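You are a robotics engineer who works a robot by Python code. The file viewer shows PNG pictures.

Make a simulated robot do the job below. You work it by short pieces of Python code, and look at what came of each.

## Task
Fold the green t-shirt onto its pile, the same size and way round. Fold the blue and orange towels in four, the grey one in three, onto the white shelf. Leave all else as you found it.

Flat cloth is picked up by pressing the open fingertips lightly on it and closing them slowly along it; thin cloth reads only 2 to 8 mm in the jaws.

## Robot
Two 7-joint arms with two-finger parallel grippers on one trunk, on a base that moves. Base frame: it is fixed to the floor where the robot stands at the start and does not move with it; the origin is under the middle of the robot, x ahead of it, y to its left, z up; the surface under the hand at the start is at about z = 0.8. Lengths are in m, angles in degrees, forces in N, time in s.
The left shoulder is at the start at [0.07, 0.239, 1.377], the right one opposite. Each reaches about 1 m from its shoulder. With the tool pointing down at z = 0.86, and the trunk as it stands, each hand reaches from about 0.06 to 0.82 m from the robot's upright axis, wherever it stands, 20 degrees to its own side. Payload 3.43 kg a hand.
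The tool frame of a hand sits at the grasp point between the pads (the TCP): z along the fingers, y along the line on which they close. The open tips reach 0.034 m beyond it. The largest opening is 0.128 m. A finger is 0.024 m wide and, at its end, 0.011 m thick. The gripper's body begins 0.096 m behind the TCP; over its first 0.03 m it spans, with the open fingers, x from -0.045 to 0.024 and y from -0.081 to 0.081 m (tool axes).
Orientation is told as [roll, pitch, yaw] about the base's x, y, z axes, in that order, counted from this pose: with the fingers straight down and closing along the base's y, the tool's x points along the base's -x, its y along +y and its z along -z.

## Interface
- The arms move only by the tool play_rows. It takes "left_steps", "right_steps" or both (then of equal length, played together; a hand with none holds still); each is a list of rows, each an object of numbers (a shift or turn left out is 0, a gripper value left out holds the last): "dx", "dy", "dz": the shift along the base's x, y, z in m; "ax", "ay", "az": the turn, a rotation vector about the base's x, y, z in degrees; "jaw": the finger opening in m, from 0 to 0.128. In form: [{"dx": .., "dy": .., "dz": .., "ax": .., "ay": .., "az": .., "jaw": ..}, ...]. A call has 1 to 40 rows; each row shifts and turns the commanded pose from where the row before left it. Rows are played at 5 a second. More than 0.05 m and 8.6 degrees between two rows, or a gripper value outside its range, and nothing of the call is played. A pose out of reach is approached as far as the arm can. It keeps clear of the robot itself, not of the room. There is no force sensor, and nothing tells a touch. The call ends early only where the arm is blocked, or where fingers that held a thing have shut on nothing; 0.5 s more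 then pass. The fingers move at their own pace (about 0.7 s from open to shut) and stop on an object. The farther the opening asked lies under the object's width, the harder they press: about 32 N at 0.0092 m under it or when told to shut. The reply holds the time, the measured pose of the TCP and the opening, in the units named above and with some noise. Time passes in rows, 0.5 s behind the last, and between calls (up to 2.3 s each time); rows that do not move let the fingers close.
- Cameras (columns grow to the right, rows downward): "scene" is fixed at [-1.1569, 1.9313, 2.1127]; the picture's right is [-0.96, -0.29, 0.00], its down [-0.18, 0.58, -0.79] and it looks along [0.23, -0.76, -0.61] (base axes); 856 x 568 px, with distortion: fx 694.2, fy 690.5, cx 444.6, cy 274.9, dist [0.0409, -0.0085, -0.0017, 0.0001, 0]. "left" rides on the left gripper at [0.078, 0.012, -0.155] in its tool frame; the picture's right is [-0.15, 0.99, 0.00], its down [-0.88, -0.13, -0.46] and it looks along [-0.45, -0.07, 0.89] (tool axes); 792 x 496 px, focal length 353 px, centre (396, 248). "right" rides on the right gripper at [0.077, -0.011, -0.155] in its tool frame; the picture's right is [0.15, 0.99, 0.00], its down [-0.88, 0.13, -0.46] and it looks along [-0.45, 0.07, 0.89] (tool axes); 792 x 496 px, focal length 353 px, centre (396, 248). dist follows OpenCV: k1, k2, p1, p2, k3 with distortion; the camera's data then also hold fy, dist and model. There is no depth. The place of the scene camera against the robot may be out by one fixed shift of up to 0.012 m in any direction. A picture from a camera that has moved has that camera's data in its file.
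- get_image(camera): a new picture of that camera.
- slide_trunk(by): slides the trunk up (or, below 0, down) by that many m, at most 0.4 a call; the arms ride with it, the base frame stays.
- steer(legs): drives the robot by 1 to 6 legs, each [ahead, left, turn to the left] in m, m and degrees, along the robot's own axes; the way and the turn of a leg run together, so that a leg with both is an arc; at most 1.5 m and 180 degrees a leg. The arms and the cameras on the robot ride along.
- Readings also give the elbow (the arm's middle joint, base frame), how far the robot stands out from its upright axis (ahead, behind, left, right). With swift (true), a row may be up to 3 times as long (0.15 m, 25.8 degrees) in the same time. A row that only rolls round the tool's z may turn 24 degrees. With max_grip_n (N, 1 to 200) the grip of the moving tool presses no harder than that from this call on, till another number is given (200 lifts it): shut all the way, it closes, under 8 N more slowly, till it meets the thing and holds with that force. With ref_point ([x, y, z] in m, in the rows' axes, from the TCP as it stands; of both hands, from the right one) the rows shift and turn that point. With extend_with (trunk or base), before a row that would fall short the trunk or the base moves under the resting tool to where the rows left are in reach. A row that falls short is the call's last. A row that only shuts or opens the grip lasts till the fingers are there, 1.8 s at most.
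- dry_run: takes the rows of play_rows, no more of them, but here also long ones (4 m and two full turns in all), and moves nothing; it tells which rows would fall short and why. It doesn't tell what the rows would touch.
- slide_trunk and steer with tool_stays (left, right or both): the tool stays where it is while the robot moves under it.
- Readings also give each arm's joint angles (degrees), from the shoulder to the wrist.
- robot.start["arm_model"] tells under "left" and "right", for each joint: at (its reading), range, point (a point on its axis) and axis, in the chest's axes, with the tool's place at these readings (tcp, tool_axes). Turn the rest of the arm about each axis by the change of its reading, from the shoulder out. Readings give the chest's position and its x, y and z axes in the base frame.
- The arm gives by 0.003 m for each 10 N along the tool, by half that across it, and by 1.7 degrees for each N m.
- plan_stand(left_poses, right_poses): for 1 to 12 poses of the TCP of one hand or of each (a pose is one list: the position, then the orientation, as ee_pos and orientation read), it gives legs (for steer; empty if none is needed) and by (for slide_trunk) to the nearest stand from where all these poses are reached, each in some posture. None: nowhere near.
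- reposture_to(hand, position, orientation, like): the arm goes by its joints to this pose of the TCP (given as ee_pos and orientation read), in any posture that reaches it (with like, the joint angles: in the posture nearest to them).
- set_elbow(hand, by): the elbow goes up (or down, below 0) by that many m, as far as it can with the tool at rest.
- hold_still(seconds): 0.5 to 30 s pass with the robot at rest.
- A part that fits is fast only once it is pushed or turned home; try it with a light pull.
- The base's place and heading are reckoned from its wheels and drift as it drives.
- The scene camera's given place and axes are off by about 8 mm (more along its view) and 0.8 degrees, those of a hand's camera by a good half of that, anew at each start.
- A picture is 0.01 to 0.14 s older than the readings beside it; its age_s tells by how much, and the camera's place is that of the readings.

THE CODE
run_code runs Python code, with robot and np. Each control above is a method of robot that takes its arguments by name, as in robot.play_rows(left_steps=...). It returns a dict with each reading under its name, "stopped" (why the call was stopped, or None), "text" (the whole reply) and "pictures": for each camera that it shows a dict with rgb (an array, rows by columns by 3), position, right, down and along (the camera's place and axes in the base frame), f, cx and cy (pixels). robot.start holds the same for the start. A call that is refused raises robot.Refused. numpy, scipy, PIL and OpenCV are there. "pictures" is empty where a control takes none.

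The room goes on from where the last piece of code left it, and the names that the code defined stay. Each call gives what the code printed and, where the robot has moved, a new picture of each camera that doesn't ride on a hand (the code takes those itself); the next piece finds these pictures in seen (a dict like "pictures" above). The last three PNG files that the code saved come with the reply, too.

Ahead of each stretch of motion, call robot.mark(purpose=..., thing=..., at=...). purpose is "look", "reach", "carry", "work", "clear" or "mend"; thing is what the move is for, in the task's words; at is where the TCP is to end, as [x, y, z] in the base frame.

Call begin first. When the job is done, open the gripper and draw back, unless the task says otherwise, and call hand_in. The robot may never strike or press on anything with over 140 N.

Request:
begin()

```text
The code runs in /workdir/runs/start0.
time_s: 0.0
left_ee_pos: [0.4951, 0.2613, 1.2953]
left_orientation: [0.0, 0.0, 0.0]
left_finger_gap: 0.128
left_joint angles: [110.5, 52.4, -89.9, 119.7, 108.8, -97.7, 68.6]
left_elbow: [0.339, 0.559, 1.477]
right_ee_pos: [0.4966, -0.1618, 1.2538]
right_orientation: [0.0, 0.0, 0.0]
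right_finger_gap: 0.128
right_joint angles: [106.5, 39.9, -91.5, 120.6, -74.7, 91.4, -99.3]
right_elbow: [0.406, -0.489, 1.475]
trunk travel left (down, up): [-0.857, 0.083]
robot x, y, heading: [0.003, -0.0002, -0.0]
stands out: [0.55, 0.3, 0.63, 0.56]
chest position: [0.0053, 0.0005, 1.3766]
chest axes: [[1.0, 0.0, -0.0039], [0.0, 1.0, -0.0004], [0.0039, 0.0004, 1.0]]
at 0 s; pictures: scene
```

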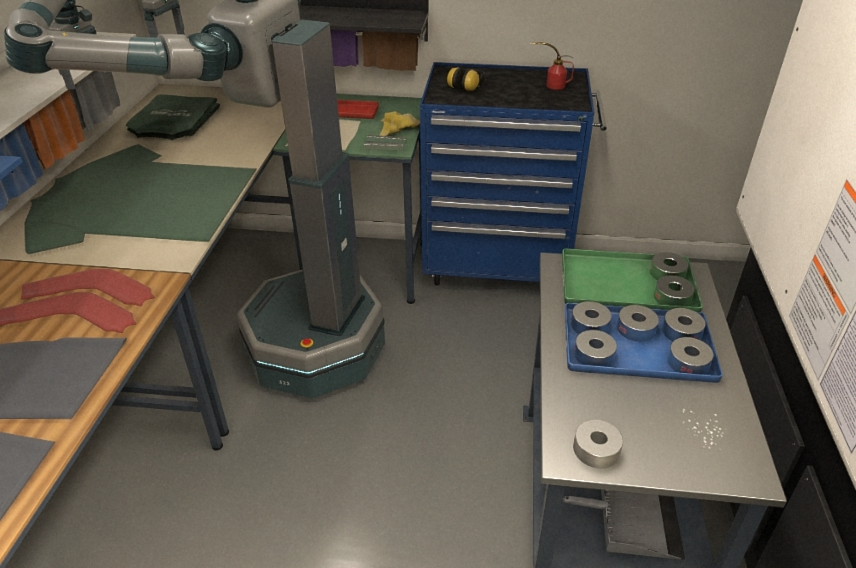

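```python
from PIL import Image
import json
print(robot.start.keys())
print({k:v for k,v in robot.start.items() if k not in ('pictures','text')})
def cam(name, fn=None):
    r=robot.get_image(camera=name)
    p=r['pictures'][name]
    if fn: Image.fromarray(p['rgb']).save(fn)
    return p
L0=cam('left','L0.png'); R0=cam('right','R0.png'); S0=cam('scene')
for p in (L0,R0,S0): print({k:v for k,v in p.items() if k!='rgb'})
Image.fromarray(S0['rgb'][0:340,0:400]).resize((1400,1190),Image.LANCZOS).save('S0c.png')
```

```text
dict_keys(['stopped', 'text', 'time_s', 'left_ee_pos', 'left_orientation', 'left_finger_gap', 'left_joint angles', 'left_elbow', 'right_ee_pos', 'right_orientation', 'right_finger_gap', 'right_joint angles', 'right_elbow', 'trunk travel left (down, up)', 'robot x, y, heading', 'stands out', 'chest position', 'chest axes', 'pictures', 'arm_model'])
{'stopped': None, 'time_s': 0.0, 'left_ee_pos': [0.4951, 0.2613, 1.2953], 'left_orientation': [0.0, 0.0, 0.0], 'left_finger_gap': 0.128, 'left_joint angles': [110.5, 52.4, -89.9, 119.7, 108.8, -97.7, 68.6], 'left_elbow': [0.339, 0.559, 1.477], 'right_ee_pos': [0.4966, -0.1618, 1.2538], 'right_orientation': [0.0, 0.0, 0.0], 'right_finger_gap': 0.128, 'right_joint angles': [106.5, 39.9, -91.5, 120.6, -74.7, 91.4, -99.3], 'right_elbow': [0.406, -0.489, 1.475], 'trunk travel left (down, up)': [-0.857, 0.083], 'robot x, y, heading': [0.003, -0.0002, -0.0], 'stands out': [0.55, 0.3, 0.63, 0.56], 'chest position': [0.0053, 0.0005, 1.3766], 'chest axes': [[1.0, 0.0, -0.0039], [0.0, 1.0, -0.0004], [0.0039, 0.0004, 1.0]], 'arm_model': {'left': {'at': [110.45, 52.38, -89.94, 119.68, 108.8, -97.69, 68.61], 'range': [[-66.0, 170.0], [-23.0, 147.0], [-147.0, 147.0], [2.0, 144.0], [-164.0, 164.0], [-115.0, 115.0], [-172.0, 172.0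]], 'point': [[0.0647, 0.1628, 0.0007], [0.0647, 0.2389, 0.0007], [0.1381, 0.3407, 0.0284], [0.3335, 0.5583, 0.1023], [0.4005, 0.4715, 0.1277], [0.4831, 0.2603, 0.159], [0.4836, 0.2603, 0.104]], 'axis': [[0.0, -1.0, -0.0004], [-0.353, -0.0004, 0.9356], [-0.5711, -0.792, -0.2158], [0.3538, -0.0002, -0.9353], [-0.3608, 0.9226, -0.1367], [-0.9309, -0.3651, -0.0074], [-0.008, 0.0001, 1.0]], 'slides': [False, False, False, False, False, False, False], 'tcp': [0.485, 0.2603, -0.077], 'tool_axes': [[-1.0, -0.0005, -0.008], [-0.0005, 1.0, -0.0001], [0.008, -0.0001, -1.0]]}, 'right': {'at': [106.46, 39.86, -91.52, 120.55, -74.71, 91.36, -99.28], 'range': [[-66.0, 170.0], [-23.0, 147.0], [-147.0, 147.0], [2.0, 144.0], [-164.0, 164.0], [-115.0, 115.0], [-172.0, 172.0]], 'point': [[0.0647, -0.1638, 0.0006], [0.0647, -0.24, 0.0005], [0.1592, -0.3224, 0.0288], [0.3999, -0.4896, 0.1], [0.4483, -0.3886, 0.1115], [0.4852, -0.1628, 0.1172], [0.4856, -0.1628, 0.0622]], 'axis': [[0.0, -1.0, -0.0004], [0.2871, 0.0004, -0.9579], [0.7353, -0.641, 0.2201], [-0.2706, 0.02, 0.9625], [0.1614, 0.9866, 0.0248], [-0.9868, 0.1616, -0.0069], [0.007, 0.0, -1.0]], 'slides': [False, False, False, False, False, False, False], 'tcp': [0.4869, -0.1628, -0.1188], 'tool_axes': [[-1.0, 0.0004, -0.007], [0.0004, 1.0, 0.0001], [0.007, 0.0, -1.0]]}}}
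{'position': array([0.4172, 0.2728, 1.4496]), 'right': array([1.457e-01, 9.893e-01, 6.000e-04]), 'down': array([ 0.8809, -0.1301,  0.4551]), 'along': array([ 0.4503, -0.0658, -0.8905]), 'f': 353.0, 'cx': 396.0, 'cy': 248.0, 'age_s': 0.022}
{'position': array([ 0.4191, -0.1731,  1.4087]), 'right': array([-0.1462,  0.9893,  0.0013]), 'down': array([0.8813, 0.1297, 0.4543]), 'along': array([ 0.4493,  0.0676, -0.8908]), 'f': 353.0, 'cx': 396.0, 'cy': 248.0, 'age_s': 0.04}
{'position': array([-1.1569,  1.9313,  2.1127]), 'right': array([-0.9562, -0.2928,  0.    ]), 'down': array([-0.1778,  0.5807, -0.7944]), 'along': array([ 0.2326, -0.7596, -0.6073]), 'f': 694.2, 'cx': 444.6, 'cy': 274.9, 'fy': 690.5, 'dist': array([ 0.0409, -0.0085, -0.0017,  0.0001,  0.    ]), 'model': 'radial', 'age_s': 0.027}
at 0 s; pictures: L0.png, R0.png, S0c.png
```

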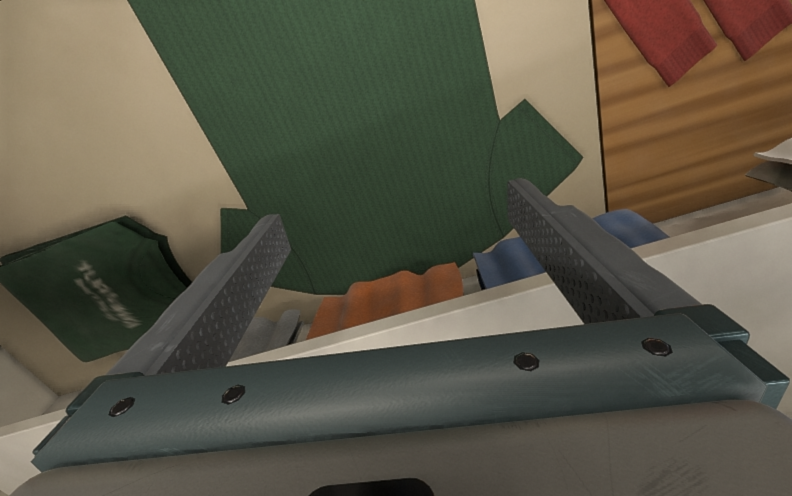

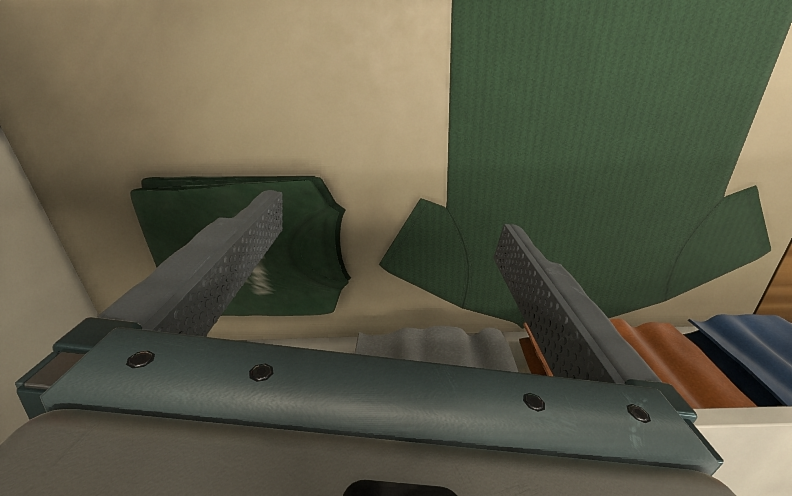

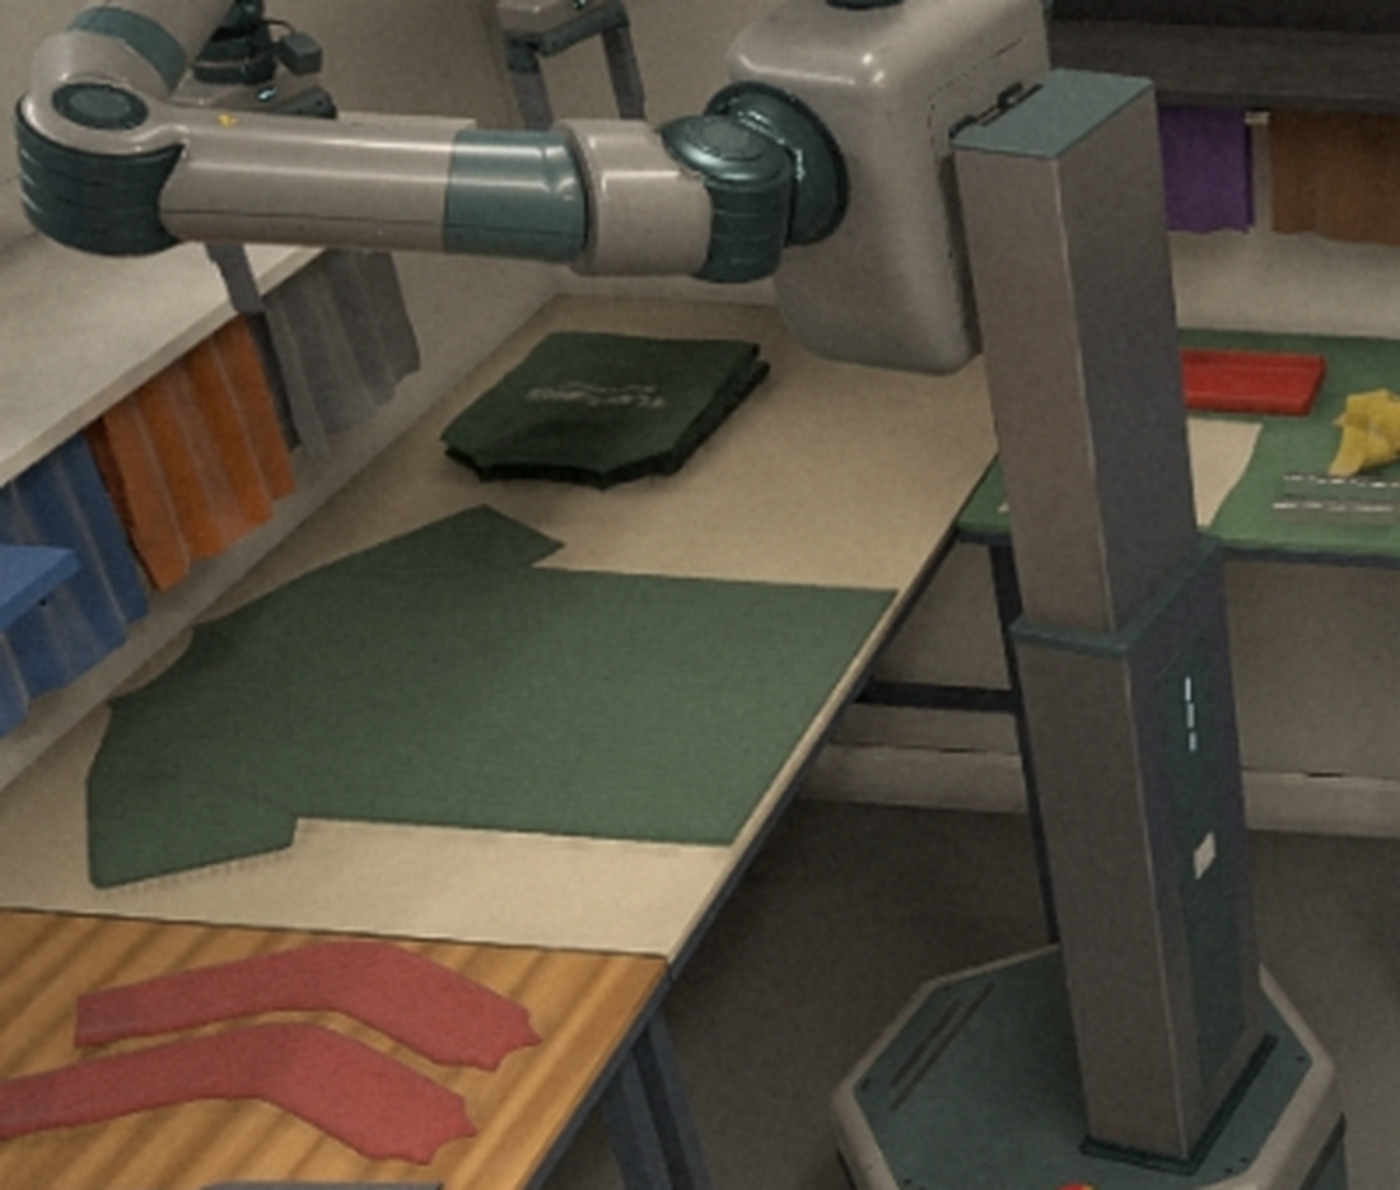

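```python
import cv2
def KD(p):
    K=np.array([[p['f'],0,p['cx']],[0,p.get('fy',p['f']),p['cy']],[0,0,1.]])
    D=np.array(p.get('dist',np.zeros(5)),float)
    return K,D
def Rm(p): return np.array([p['right'],p['down'],p['along']],float)
def ray(p,u,v):
    K,D=KD(p)
    x=cv2.undistortPoints(np.array([[[u,v]]],float),K,D)[0,0]
    d=Rm(p).T@np.array([x[0],x[1],1.]); return np.array(p['position'],float),d/np.linalg.norm(d)
def onz(p,u,v,z):
    o,d=ray(p,u,v); return o+d*(z-o[2])/d[2]
def onx(p,u,v,x):
    o,d=ray(p,u,v); return o+d*(x-o[0])/d[0]
def proj(p,P):
    P=np.asarray(P,float).reshape(-1,3); K,D=KD(p)
    c=(P-p['position'])@Rm(p).T
    x=c[:,0]/c[:,2]; y=c[:,1]/c[:,2]; r2=x*x+y*y
    k=1+D[0]*r2+D[1]*r2**2+D[4]*r2**3
    xd=x*k+2*D[2]*x*y+D[3]*(r2+2*x*x); yd=y*k+D[2]*(r2+2*y*y)+2*D[3]*x*y
    uv=np.stack([K[0,0]*xd+K[0,2],K[1,1]*yd+K[1,2]],1); uv[c[:,2]<=0.01]=-1e4
    return uv
def tri(*obs):
    A=np.zeros((3,3));b=np.zeros(3); rs=[ray(*o) for o in obs]
    for o,d in rs:
        M=np.eye(3)-np.outer(d,d);A+=M;b+=M@o
    P=np.linalg.solve(A,b)
    return P.round(4),[round(float(np.linalg.norm(np.cross(P-o,d))),4) for o,d in rs]
def ortho(p,z,xr=(0.1,1.2),yr=(-0.9,0.8),res=0.00125,grid=True):
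    xs=np.arange(xr[1],xr[0],-res); ys=np.arange(yr[1],yr[0],-res)
    X,Y=np.meshgrid(xs,ys,indexing='ij')
    uv=proj(p,np.stack([X.ravel(),Y.ravel(),np.full(X.size,z)],1)).astype(np.float32)
    im=cv2.remap(np.ascontiguousarray(p['rgb']),uv[:,0].reshape(X.shape),uv[:,1].reshape(X.shape),cv2.INTER_CUBIC)
    im=(255*(im/255.)**0.75).astype(np.uint8)
    if grid:
        ov=im.copy()
        for x in np.arange(np.ceil(xr[0]*10)/10,xr[1],0.1):
            r=int(round((xr[1]-x)/res)); cv2.line(ov,(0,r),(im.shape[1],r),(255,255,0),1); cv2.putText(im,'%.1f'%x,(2,r-2),0,0.45,(255,255,0),1);cv2.putText(ov,'%.1f'%x,(2,r-2),0,0.45,(255,255,0),1)
        for y in np.arange(np.ceil(yr[0]*10)/10,yr[1],0.1):
            c=int(round((yr[1]-y)/res)); cv2.line(ov,(c,0),(c,im.shape[0]),(255,255,0),1); cv2.putText(im,'%.1f'%y,(c+2,12),0,0.45,(255,255,0),1);cv2.putText(ov,'%.1f'%y,(c+2,12),0,0.45,(255,255,0),1)
        im=cv2.addWeighted(im,0.7,ov,0.3,0)
    return im
def save(im,fn): Image.fromarray(im).save(fn)
def crop(p,u0,v0,u1,v1,s,fn,g=0.75):
    im=Image.fromarray((255*(p['rgb'][v0:v1,u0:u1]/255.)**g).astype(np.uint8)).resize((int((u1-u0)*s),int((v1-v0)*s)),Image.LANCZOS); im.save(fn)
print('left sleeve cuff lower',tri((L0,525,99),(R0,757,185),(S0,83.5,241.5)))
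print('left sleeve cuff upper',tri((L0,583,157),(R0,771,251),(S0,26.5,253)))
print('left armpit',tri((L0,499,120),(R0,725,196),(S0,85,233.5)))
print('right armpit',tri((L0,246,209),(R0,447,207),(S0,152,162)))
print('right sleeve lower',tri((L0,221,208),(R0,421,198),(S0,161,156)))
print('LR only',tri((L0,525,99),(R0,757,185)),tri((L0,583,157),(R0,771,251)),tri((L0,221,208),(R0,421,198)))
save(ortho(L0,0.8),'oL.png');save(ortho(R0,0.8),'oR.png');save(ortho(S0,0.8),'oS.png')
```

```text
left sleeve cuff lower (array([0.5041, 0.4804, 0.8134]), [0.0095, 0.0047, 0.0086])
left sleeve cuff upper (array([0.6208, 0.5882, 0.8125]), [0.0133, 0.0053, 0.0138])
left armpit (array([0.5318, 0.4381, 0.8118]), [0.0098, 0.0044, 0.0097])
right armpit (array([ 0.6217, -0.0463,  0.8172]), [0.0085, 0.0046, 0.0078])
right sleeve lower (array([ 0.6123, -0.0935,  0.8197]), [0.0091, 0.0061, 0.0092])
LR only (array([0.5014, 0.4809, 0.8072]), [0.006, 0.006]) (array([0.6169, 0.5879, 0.8052]), [0.0073, 0.0073]) (array([ 0.6121, -0.0978,  0.8064]), [0.0048, 0.0048])
at 0 s; pictures: oL.png, oR.png, oS.png
```

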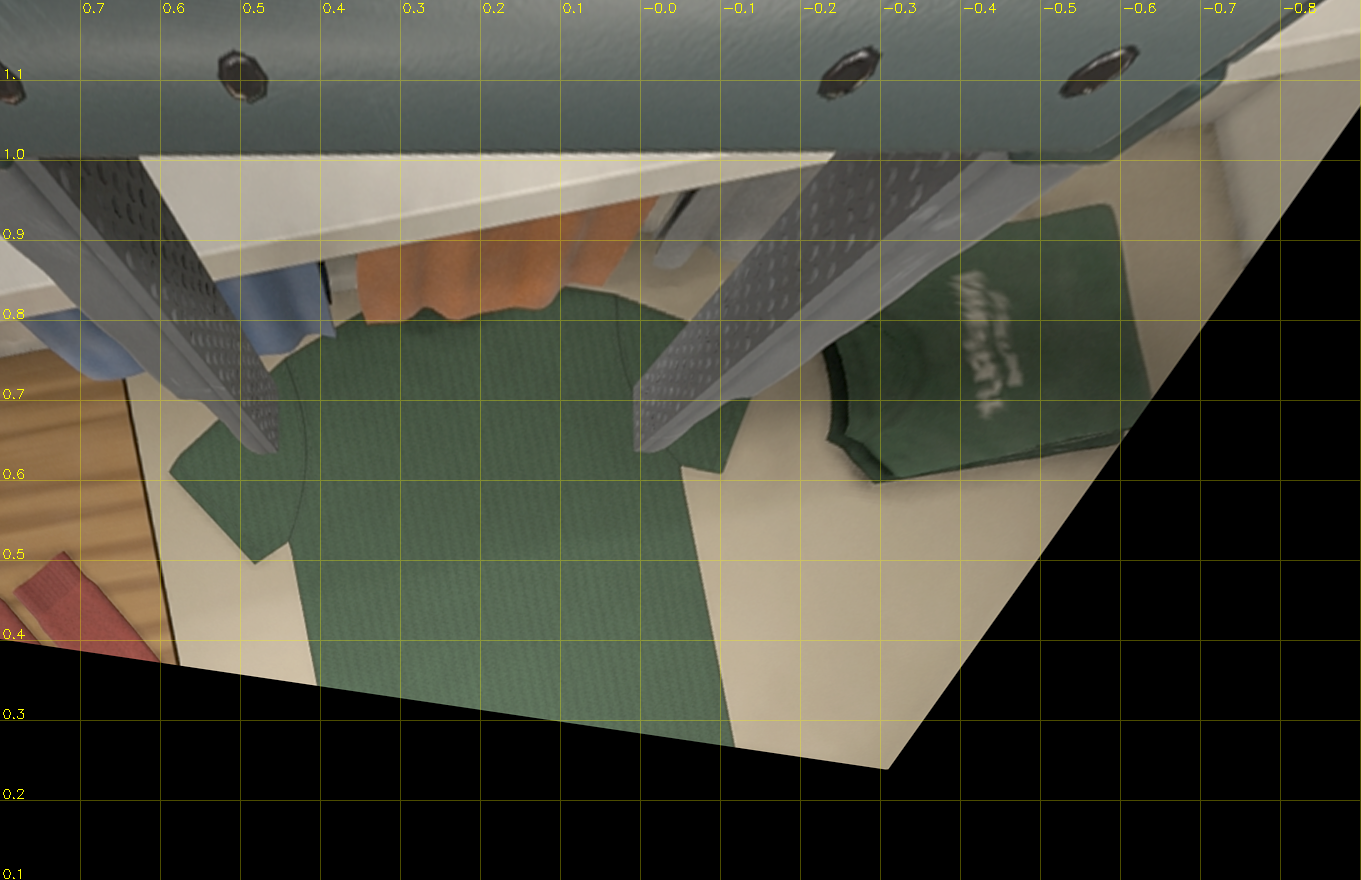

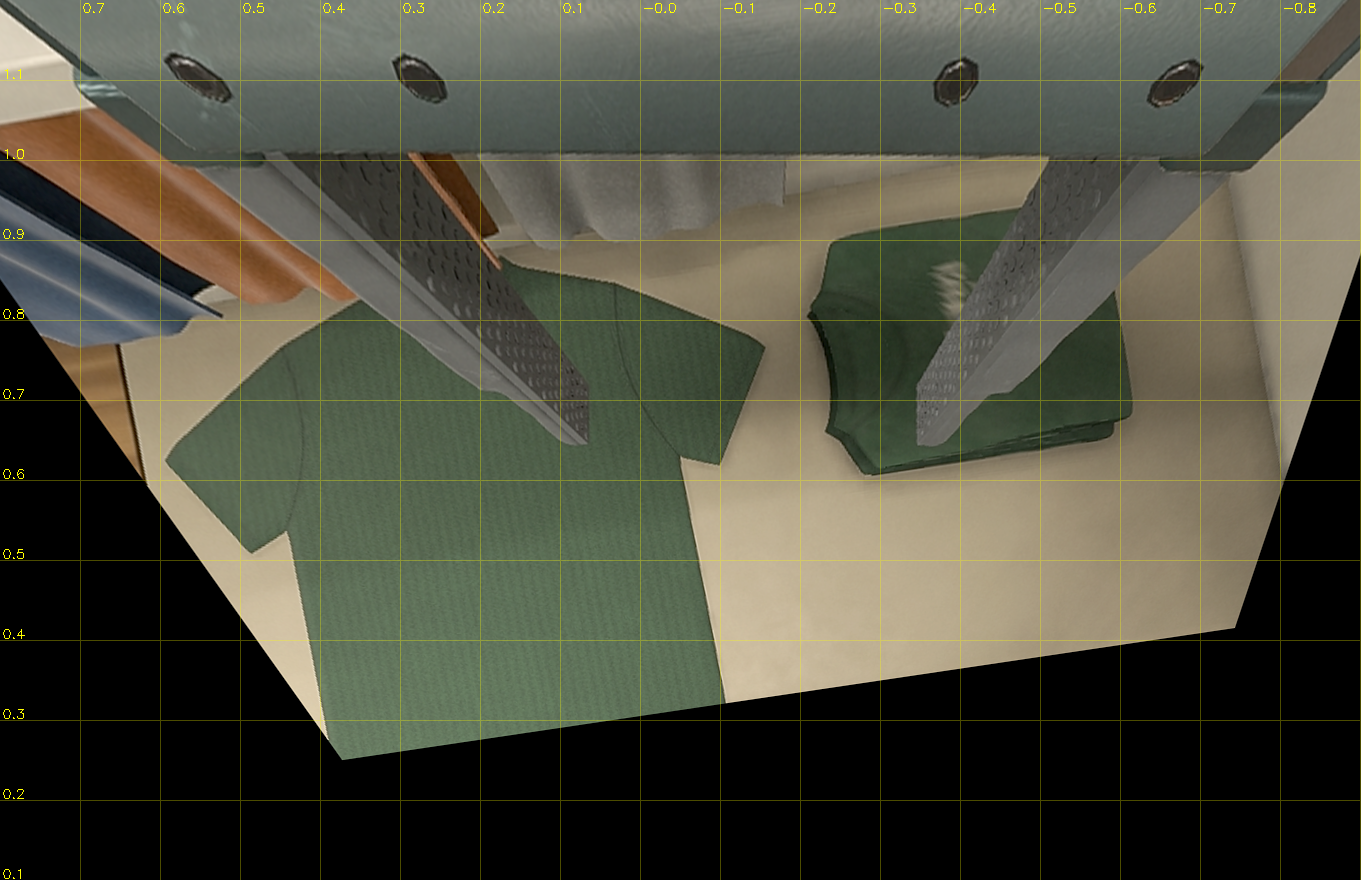

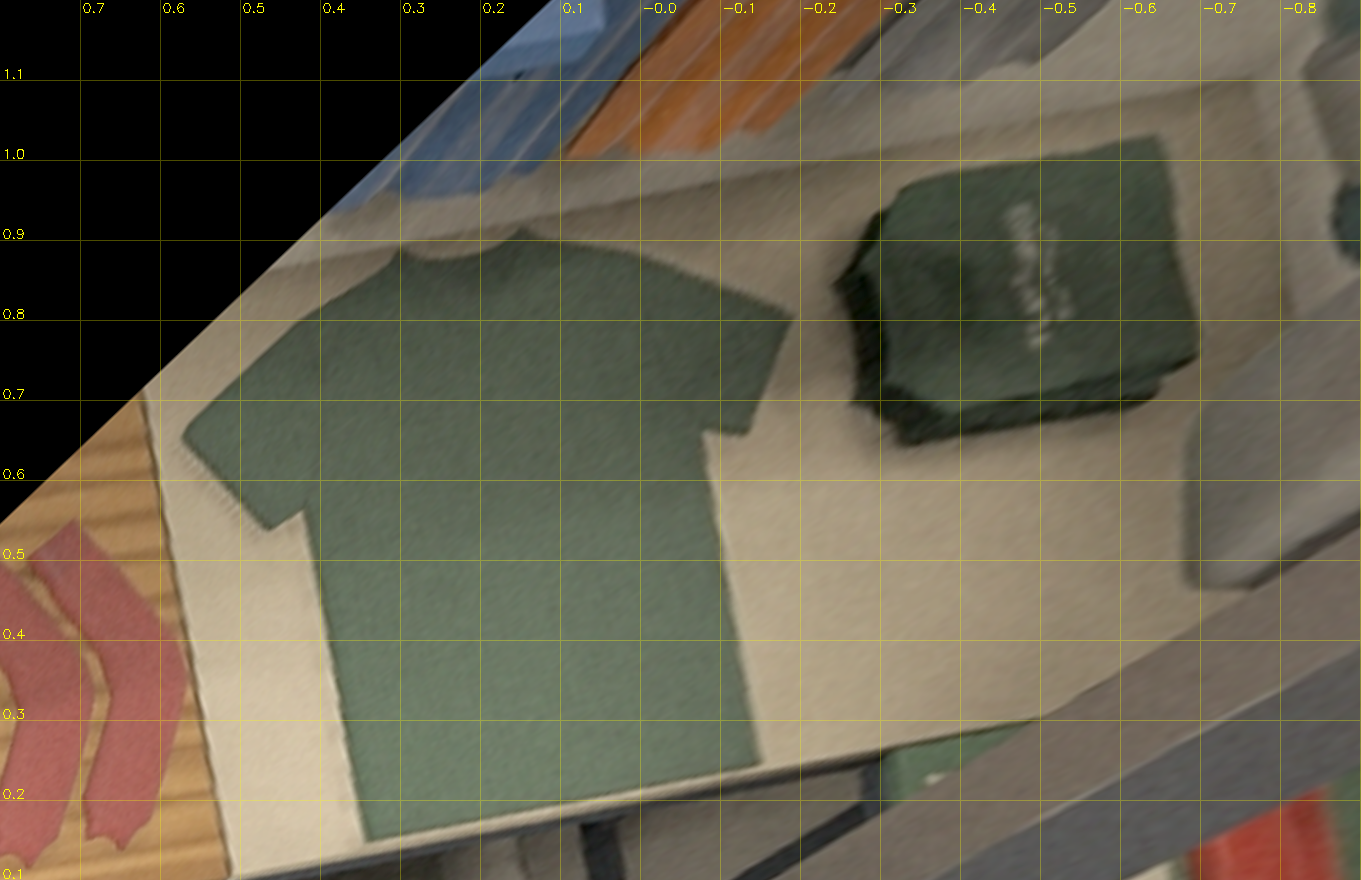

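```python
def avg(name,n=6):
    ps=[cam(name) for i in range(n)]
    p=dict(ps[-1]); p['rgb']=np.mean([q['rgb'] for q in ps],0).round().astype(np.uint8); return p
S0=avg('scene',8); L0=avg('left',3); R0=avg('right',3)
crop(S0,0,0,240,230,6,'a.png')
crop(L0,0,150,792,496,2,'b.png')
crop(R0,100,150,792,496,2.2,'c.png')
```

```text
at 0 s; pictures: a.png, b.png, c.png
```

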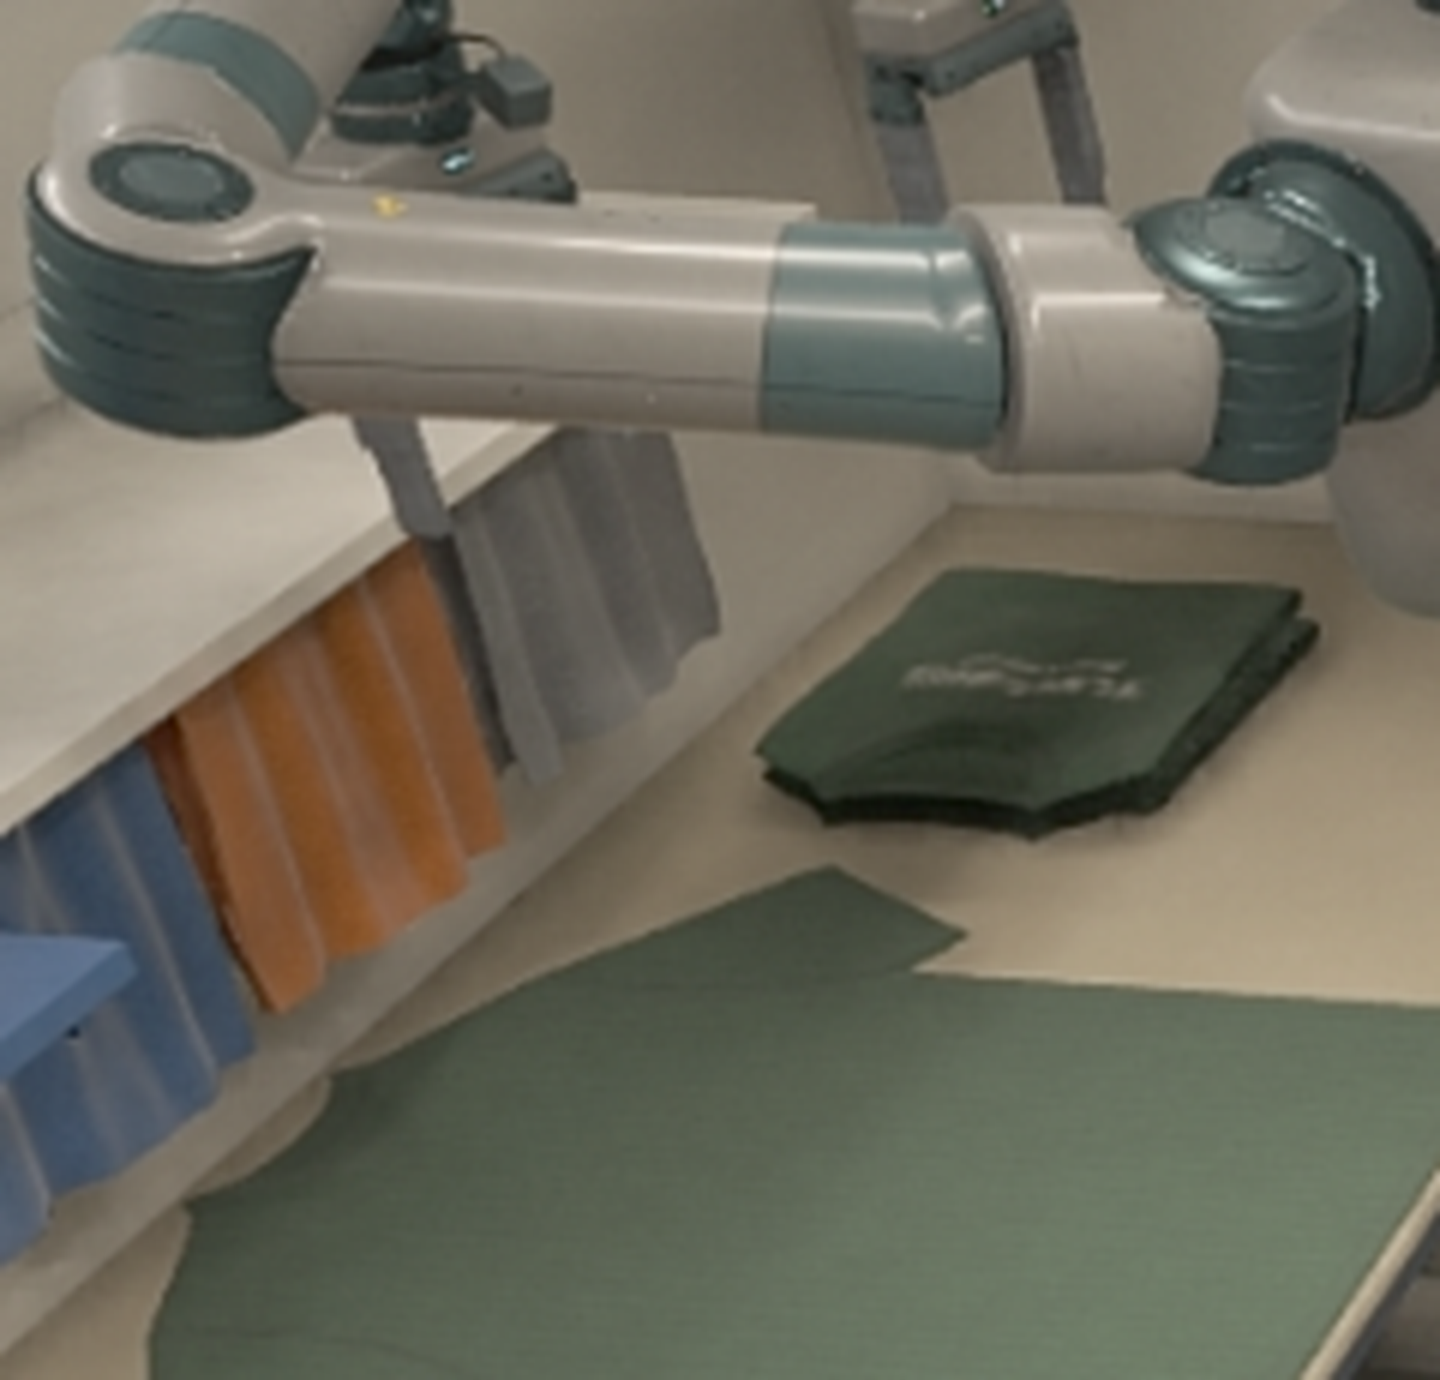

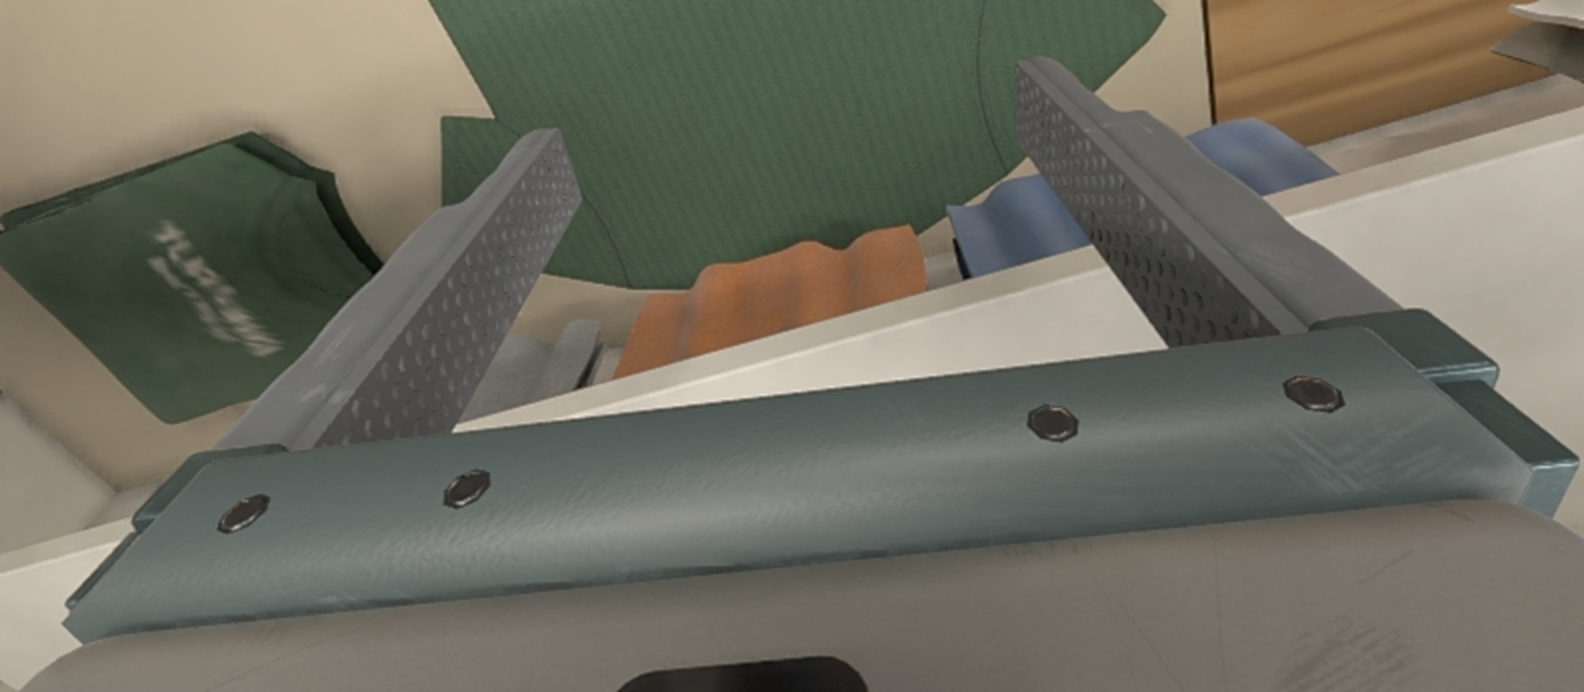

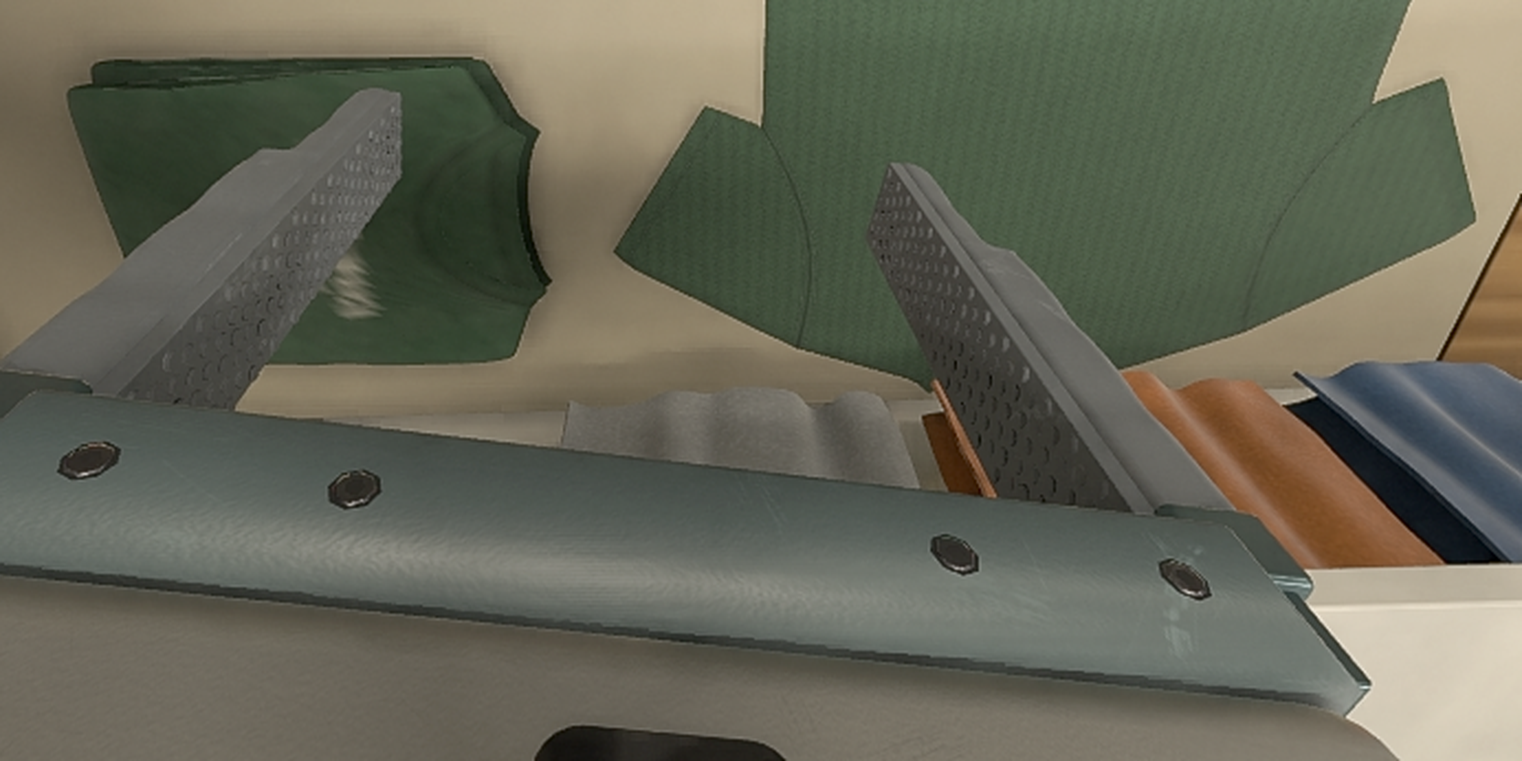

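```python
def tiles(items,fn,h=14,s=9,cols=6):
    ims=[]
    for p,u,v,lab in items:
        M=np.array([[s,0,(h-u)*s],[0,s,(h-v)*s]],float)
        im=cv2.warpAffine(np.ascontiguousarray(p['rgb']),M,(2*h*s,2*h*s),flags=cv2.INTER_CUBIC)
        im=(255*(im/255.)**0.7).astype(np.uint8)
        c=h*s
        cv2.line(im,(c-5,c),(c+5,c),(255,0,0),1);cv2.line(im,(c,c-5),(c,c+5),(255,0,0),1)
        cv2.putText(im,'%s %.1f,%.1f'%(lab,u,v),(3,14),0,0.5,(255,255,0),1)
        im[:2]=0;im[:,:2]=0
        ims.append(im)
    while len(ims)%cols: ims.append(np.zeros_like(ims[0]))
    save(np.vstack([np.hstack(ims[i:i+cols]) for i in range(0,len(ims),cols)]),fn)
cs=lambda x,y:((x+.5)/6-.5,(y+.5)/6-.5)
cl=lambda x,y:((x+.5)/2-.5,(y+.5)/2-.5+150)
cr=lambda x,y:((x+.5)/2.2-.5+100,(y+.5)/2.2-.5+150)
obs={
'Lcl':dict(L=(524.5,98.5),R=cr(1444,77),S=(83.3,241.5)),
'Lcu':dict(L=cl(1166,14),R=cr(1476,221),S=(26.3,253)),
'Lap':dict(L=(499,120),R=cr(1374,103),S=(85,233.3)),
'Rap':dict(L=cl(495,119),R=cr(763,126),S=cs(912,972)),
'Rcl':dict(L=cl(442,116),R=cr(706,106),S=cs(967,935)),
'Rcu':dict(R=cr(613,251),S=cs(834,865)),
'Ol':dict(L=cl(911,225),S=cs(275,1013)),
'Or':dict(L=cl(648,295),R=cr(934,380),S=cs(506,845)),
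'Br':dict(L=cl(947,205),R=cr(1294,373),S=cs(255,1055)),
'Gr':dict(R=cr(568,402),S=cs(720,630)),
}
C0=dict(L=L0,R=R0,S=S0)
tiles([(C0[c],*uv,k+c) for k,o in obs.items() for c,uv in o.items()],'a.png')
```

```text
at 0 s; pictures: a.png
```

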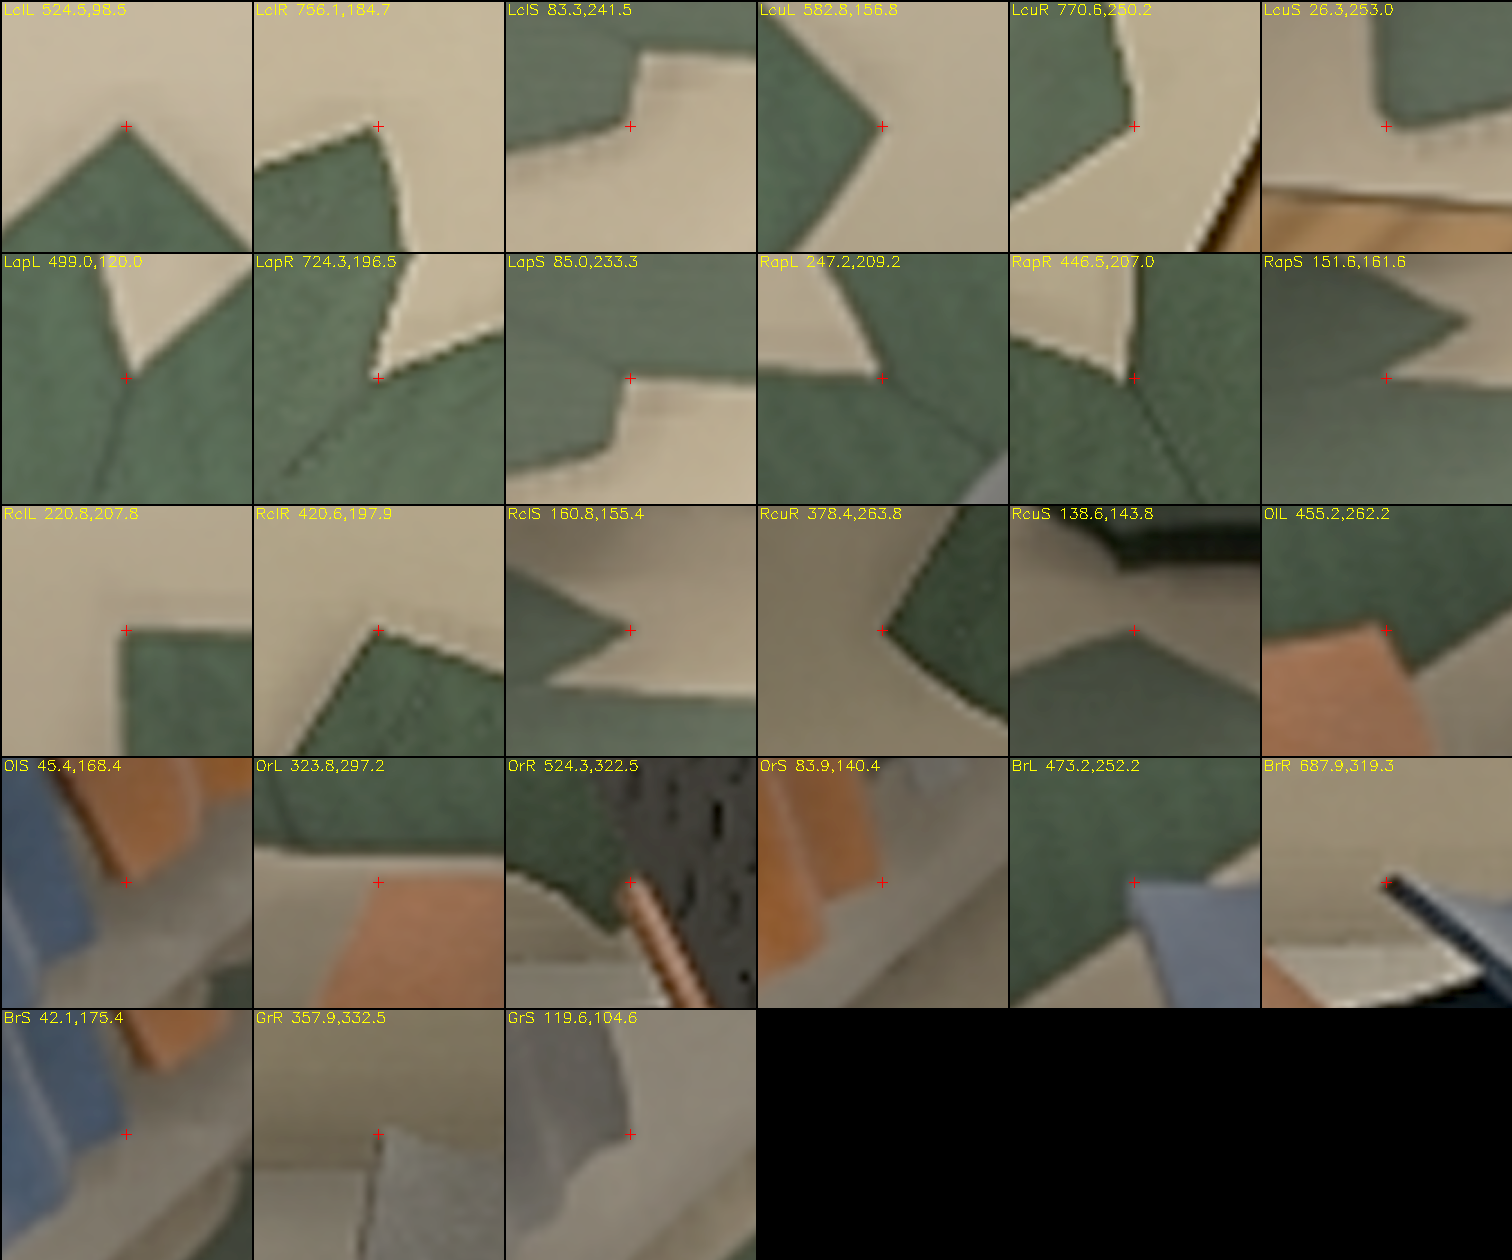

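```python
from scipy.optimize import least_squares
from scipy.spatial.transform import Rotation as Rot
def adj(p,w,t):
    q=dict(p); R=Rm(p); R2=Rot.from_rotvec(w).as_matrix()@R
    q['right'],q['down'],q['along']=R2; q['position']=np.array(p['position'])+R.T@t; return q
keys=list(obs)
flat=['Lcl','Lcu','Lap','Rap','Rcl','Rcu']
def unpack(x):
    C={c:adj(C0[c],x[6*i:6*i+3],x[6*i+3:6*i+6]) for i,c in enumerate('LRS')}
    return C,x[18],x[19:].reshape(-1,3)
def res(x):
    C,z,P=unpack(x); r=[]
    for k,Pk in zip(keys,P):
        for c,uv in obs[k].items(): r+=list((proj(C[c],Pk)[0]-uv)/0.5)
        if k in flat: r.append((Pk[2]-z)/0.001)
    for i,(sw,st) in enumerate([(0.3,0.003),(0.3,0.003),(0.5,0.008)]):
        r+=list(x[6*i:6*i+3]/np.radians(sw))+list(x[6*i+3:6*i+6]/st)
    r.append((z-0.8)/0.02)
    return np.array(r)
x0=np.r_[np.zeros(18),0.8,np.array([tri(*[(C0[c],*uv) for c,uv in obs[k].items()])[0] for k in keys]).ravel()]
s=least_squares(res,x0); C1,zt,P=unpack(s.x)
cov=np.linalg.inv(s.jac.T@s.jac)
print(s.cost,zt,np.sqrt(cov[18,18])); print(np.degrees(s.x[:18].reshape(3,6)[:,:3]).round(2),s.x[:18].reshape(3,6)[:,3:].round(4))
CAL={n:(s.x[6*i:6*i+3].copy(),s.x[6*i+3:6*i+6].copy()) for i,n in enumerate(['left','right','scene'])}
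for k,Pk in zip(keys,P): print(k,Pk.round(3))
S1=C1['S'];L1=C1['L'];R1=C1['R']
for nm,uv in dict(hemL=(209.3,241.2),hemR=(255.8,168.8),tblFL=(190.5,273.5),tblBR=cs(950,503),neckL=cs(183,1203),neckR=cs(328,1075)).items(): print(nm,onz(S1,*uv,zt).round(3))
# shelf front top edge: planes from cameras
def plane(p,a,b):
    o,d1=ray(p,*a);_,d2=ray(p,*b);n=np.cross(d1,d2);n/=np.linalg.norm(n);return n,n@o
def line_at(pls,y):
    A=np.array([[n[0],n[2]] for n,d in pls]);b=np.array([d-n[1]*y for n,d in pls]);x=np.linalg.lstsq(A,b,rcond=None)[0];return x.round(3),(A@x-b).round(4)
top=[plane(L1,cl(690,372),cl(1580,132)),plane(R1,cr(1310,608),cr(1520,602)),plane(S1,cs(0,800),cs(520,428))]
bot=[plane(L1,cl(460,423),cl(1580,103)),plane(R1,cr(1300,568),cr(1520,562)),plane(S1,cs(0,835),cs(555,430))]
for y in (0.6,0.3,0,-0.3): print(y,line_at(top,y),line_at(bot,y))
```

```text
11.511499927534958 0.798762281890164 0.00374077337049986
[[ 0.16 -0.24 -0.11]
 [-0.17 -0.1   0.25]
 [ 0.18 -0.3   0.36]] [[ 0.001   0.0027  0.0007]
 [-0.0002 -0.0027 -0.0013]
 [-0.0007  0.0032  0.002 ]]
Lcl [0.5   0.486 0.799]
Lcu [0.617 0.595 0.799]
Lap [0.529 0.443 0.799]
Rap [ 0.624 -0.048  0.798]
Rcl [ 0.614 -0.098  0.799]
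Rcu [ 0.761 -0.156  0.799]
Ol [0.717 0.331 0.947]
Or [0.76  0.098 0.935]
Br [0.708 0.362 0.939]
Gr [ 0.811 -0.177  0.949]
hemL [0.118 0.361 0.799]
hemR [ 0.216 -0.12   0.799]
tblFL [0.077 0.531 0.799]
tblBR [ 1.056 -0.712  0.799]
neckL [0.844 0.329 0.799]
neckR [0.872 0.18  0.799]
0.6 (array([0.55, 1.21]), array([ 0.    , -0.0002, -0.0002])) (array([0.544, 1.199]), array([-0.0002,  0.0007,  0.0006]))
0.3 (array([0.6  , 1.215]), array([ 0.0002, -0.0011, -0.001 ])) (array([0.603, 1.198]), array([-0.0002,  0.0007,  0.0005]))
0 (array([0.65, 1.22]), array([ 0.0003, -0.0021, -0.0018])) (array([0.662, 1.197]), array([-0.0002,  0.0006,  0.0005]))
-0.3 (array([0.701, 1.225]), array([ 0.0005, -0.003 , -0.0026])) (array([0.721, 1.196]), array([-0.0001,  0.0006,  0.0004]))
at 0 s; pictures: none, as the robot has not moved
```

```python
A=np.radians(11.1); TZ=0.799
RT=Rot.from_euler('z',A).as_matrix()   # table->base
def T2B(p): return RT@np.asarray(p,float)
def B2T(p): return RT.T@np.asarray(p,float)
def cal(p,name): return adj(p,*CAL[name])
def toT(p):
    q=dict(p)
    for k in ('position','right','down','along'): q[k]=RT.T@np.asarray(p[k],float)
    return q
St,Lt,Rt=toT(S1),toT(L1),toT(R1)
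print('pile top near-right',tri((Rt,*cr(67,91)),(St,*cs(1302,592)),(Lt,*cl(-3,232))))
print('pile top far-left',tri((Rt,*cr(515,358)),(St,*cs(755,750))))
print('pile top far-right',tri((Lt,*cl(168,425)),(St,*cs(945,567))))
print('pile top near-left',tri((Lt,*cl(232,141)),(St,*cs(1152,772)),(Rt,*cr(468,68))))
print('pile top neck near',tri((Lt,*cl(310,180)),(St,*cs(1040,808)),(Rt,*cr(522,133))))
print('green table',[onz(St,*uv,0.78).round(3) for uv in [(412,158),(420,98),(274,150)]])
print('dark shelf',[onz(St,*uv,z).round(3) for uv in [(428,28),(335,22)] for z in (1.1,1.2,1.3)])
print('blue shelf',[onz(St,21,157,z).round(3) for z in (1.1,1.2,1.3,1.4,1.5)])
print('white shelf right end',onz(St,*cs(815,205),1.217).round(3),onz(St,*cs(580,190),1.217).round(3),'back',onz(St,*cs(0,432),1.217).round(3))
print('legs',[onz(St,*uv,0).round(3) for uv in [(217,449),(226,434),(411,302),(437,284)]])
save(ortho(Rt,0.835,(0.4,0.95),(-0.85,-0.2),0.0008),'a.png');save(ortho(Lt,0.835,(0.4,0.95),(-0.85,-0.2),0.0008),'b.png');save(ortho(St,0.835,(0.4,0.95),(-0.85,-0.2),0.0008),'c.png')
AM=robot.start['arm_model']
def fk(h,q):
    m=AM[h]; R=np.eye(3); t=np.zeros(3); pts=[];axs=[]
    for i in range(7):
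        p=np.array(m['point'][i]);a=np.array(m['axis'][i]);a=a/np.linalg.norm(a)
        pts.append(R@p+t);axs.append(R@a)
        Ri=Rot.from_rotvec(a*np.radians(q[i]-m['at'][i])).as_matrix()
        t=R@(p-Ri@p)+t; R=R@Ri
    return R@np.array(m['tcp'])+t, R@np.array(m['tool_axes']).T, np.array(pts),np.array(axs)
print(fk('left',AM['left']['at'])[:2])
```

```text
pile top near-right (array([ 0.5392, -0.7079,  0.8241]), [0.0048, 0.0048, 0.0092])
pile top far-left (array([ 0.8052, -0.3938,  0.8329]), [0.0008, 0.0008])
pile top far-right (array([ 0.8006, -0.6948,  0.8393]), [0.0012, 0.0012])
pile top near-left (array([ 0.5324, -0.3974,  0.8308]), [0.0022, 0.0041, 0.0026])
pile top neck near (array([ 0.5951, -0.3641,  0.817 ]), [0.0007, 0.001, 0.001])
green table [array([-0.386, -0.354,  0.78 ]), array([-0.341, -0.943,  0.78 ]), array([ 0.179, -0.353,  0.78 ])]
dark shelf [array([-0.38 , -0.957,  1.1  ]), array([-0.418, -0.652,  1.2  ]), array([-0.455, -0.347,  1.3  ]), array([ 0.041, -0.981,  1.1  ]), array([-0.038, -0.673,  1.2  ]), array([-0.118, -0.366,  1.3  ])]
blue shelf [array([0.674, 0.384, 1.1  ]), array([0.531, 0.556, 1.2  ]), array([0.389, 0.728, 1.3  ]), array([0.247, 0.9  , 1.4  ]), array([0.104, 1.072, 1.5  ])]
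white shelf right end [ 0.645 -0.375  1.217] [ 0.797 -0.378  1.217] back [0.905 0.044 1.217]
legs [array([0.234, 0.551, 0.   ]), array([0.226, 0.479, 0.   ]), array([-0.361, -0.381,  0.   ]), array([-0.468, -0.532,  0.   ])]
(array([ 0.485 ,  0.2603, -0.077 ]), array([[-1.e+00, -5.e-04,  8.e-03],
       [-5.e-04,  1.e+00, -1.e-04],
       [-8.e-03, -1.e-04, -1.e+00]]))
at 0 s; pictures: a.png, b.png, c.png
```

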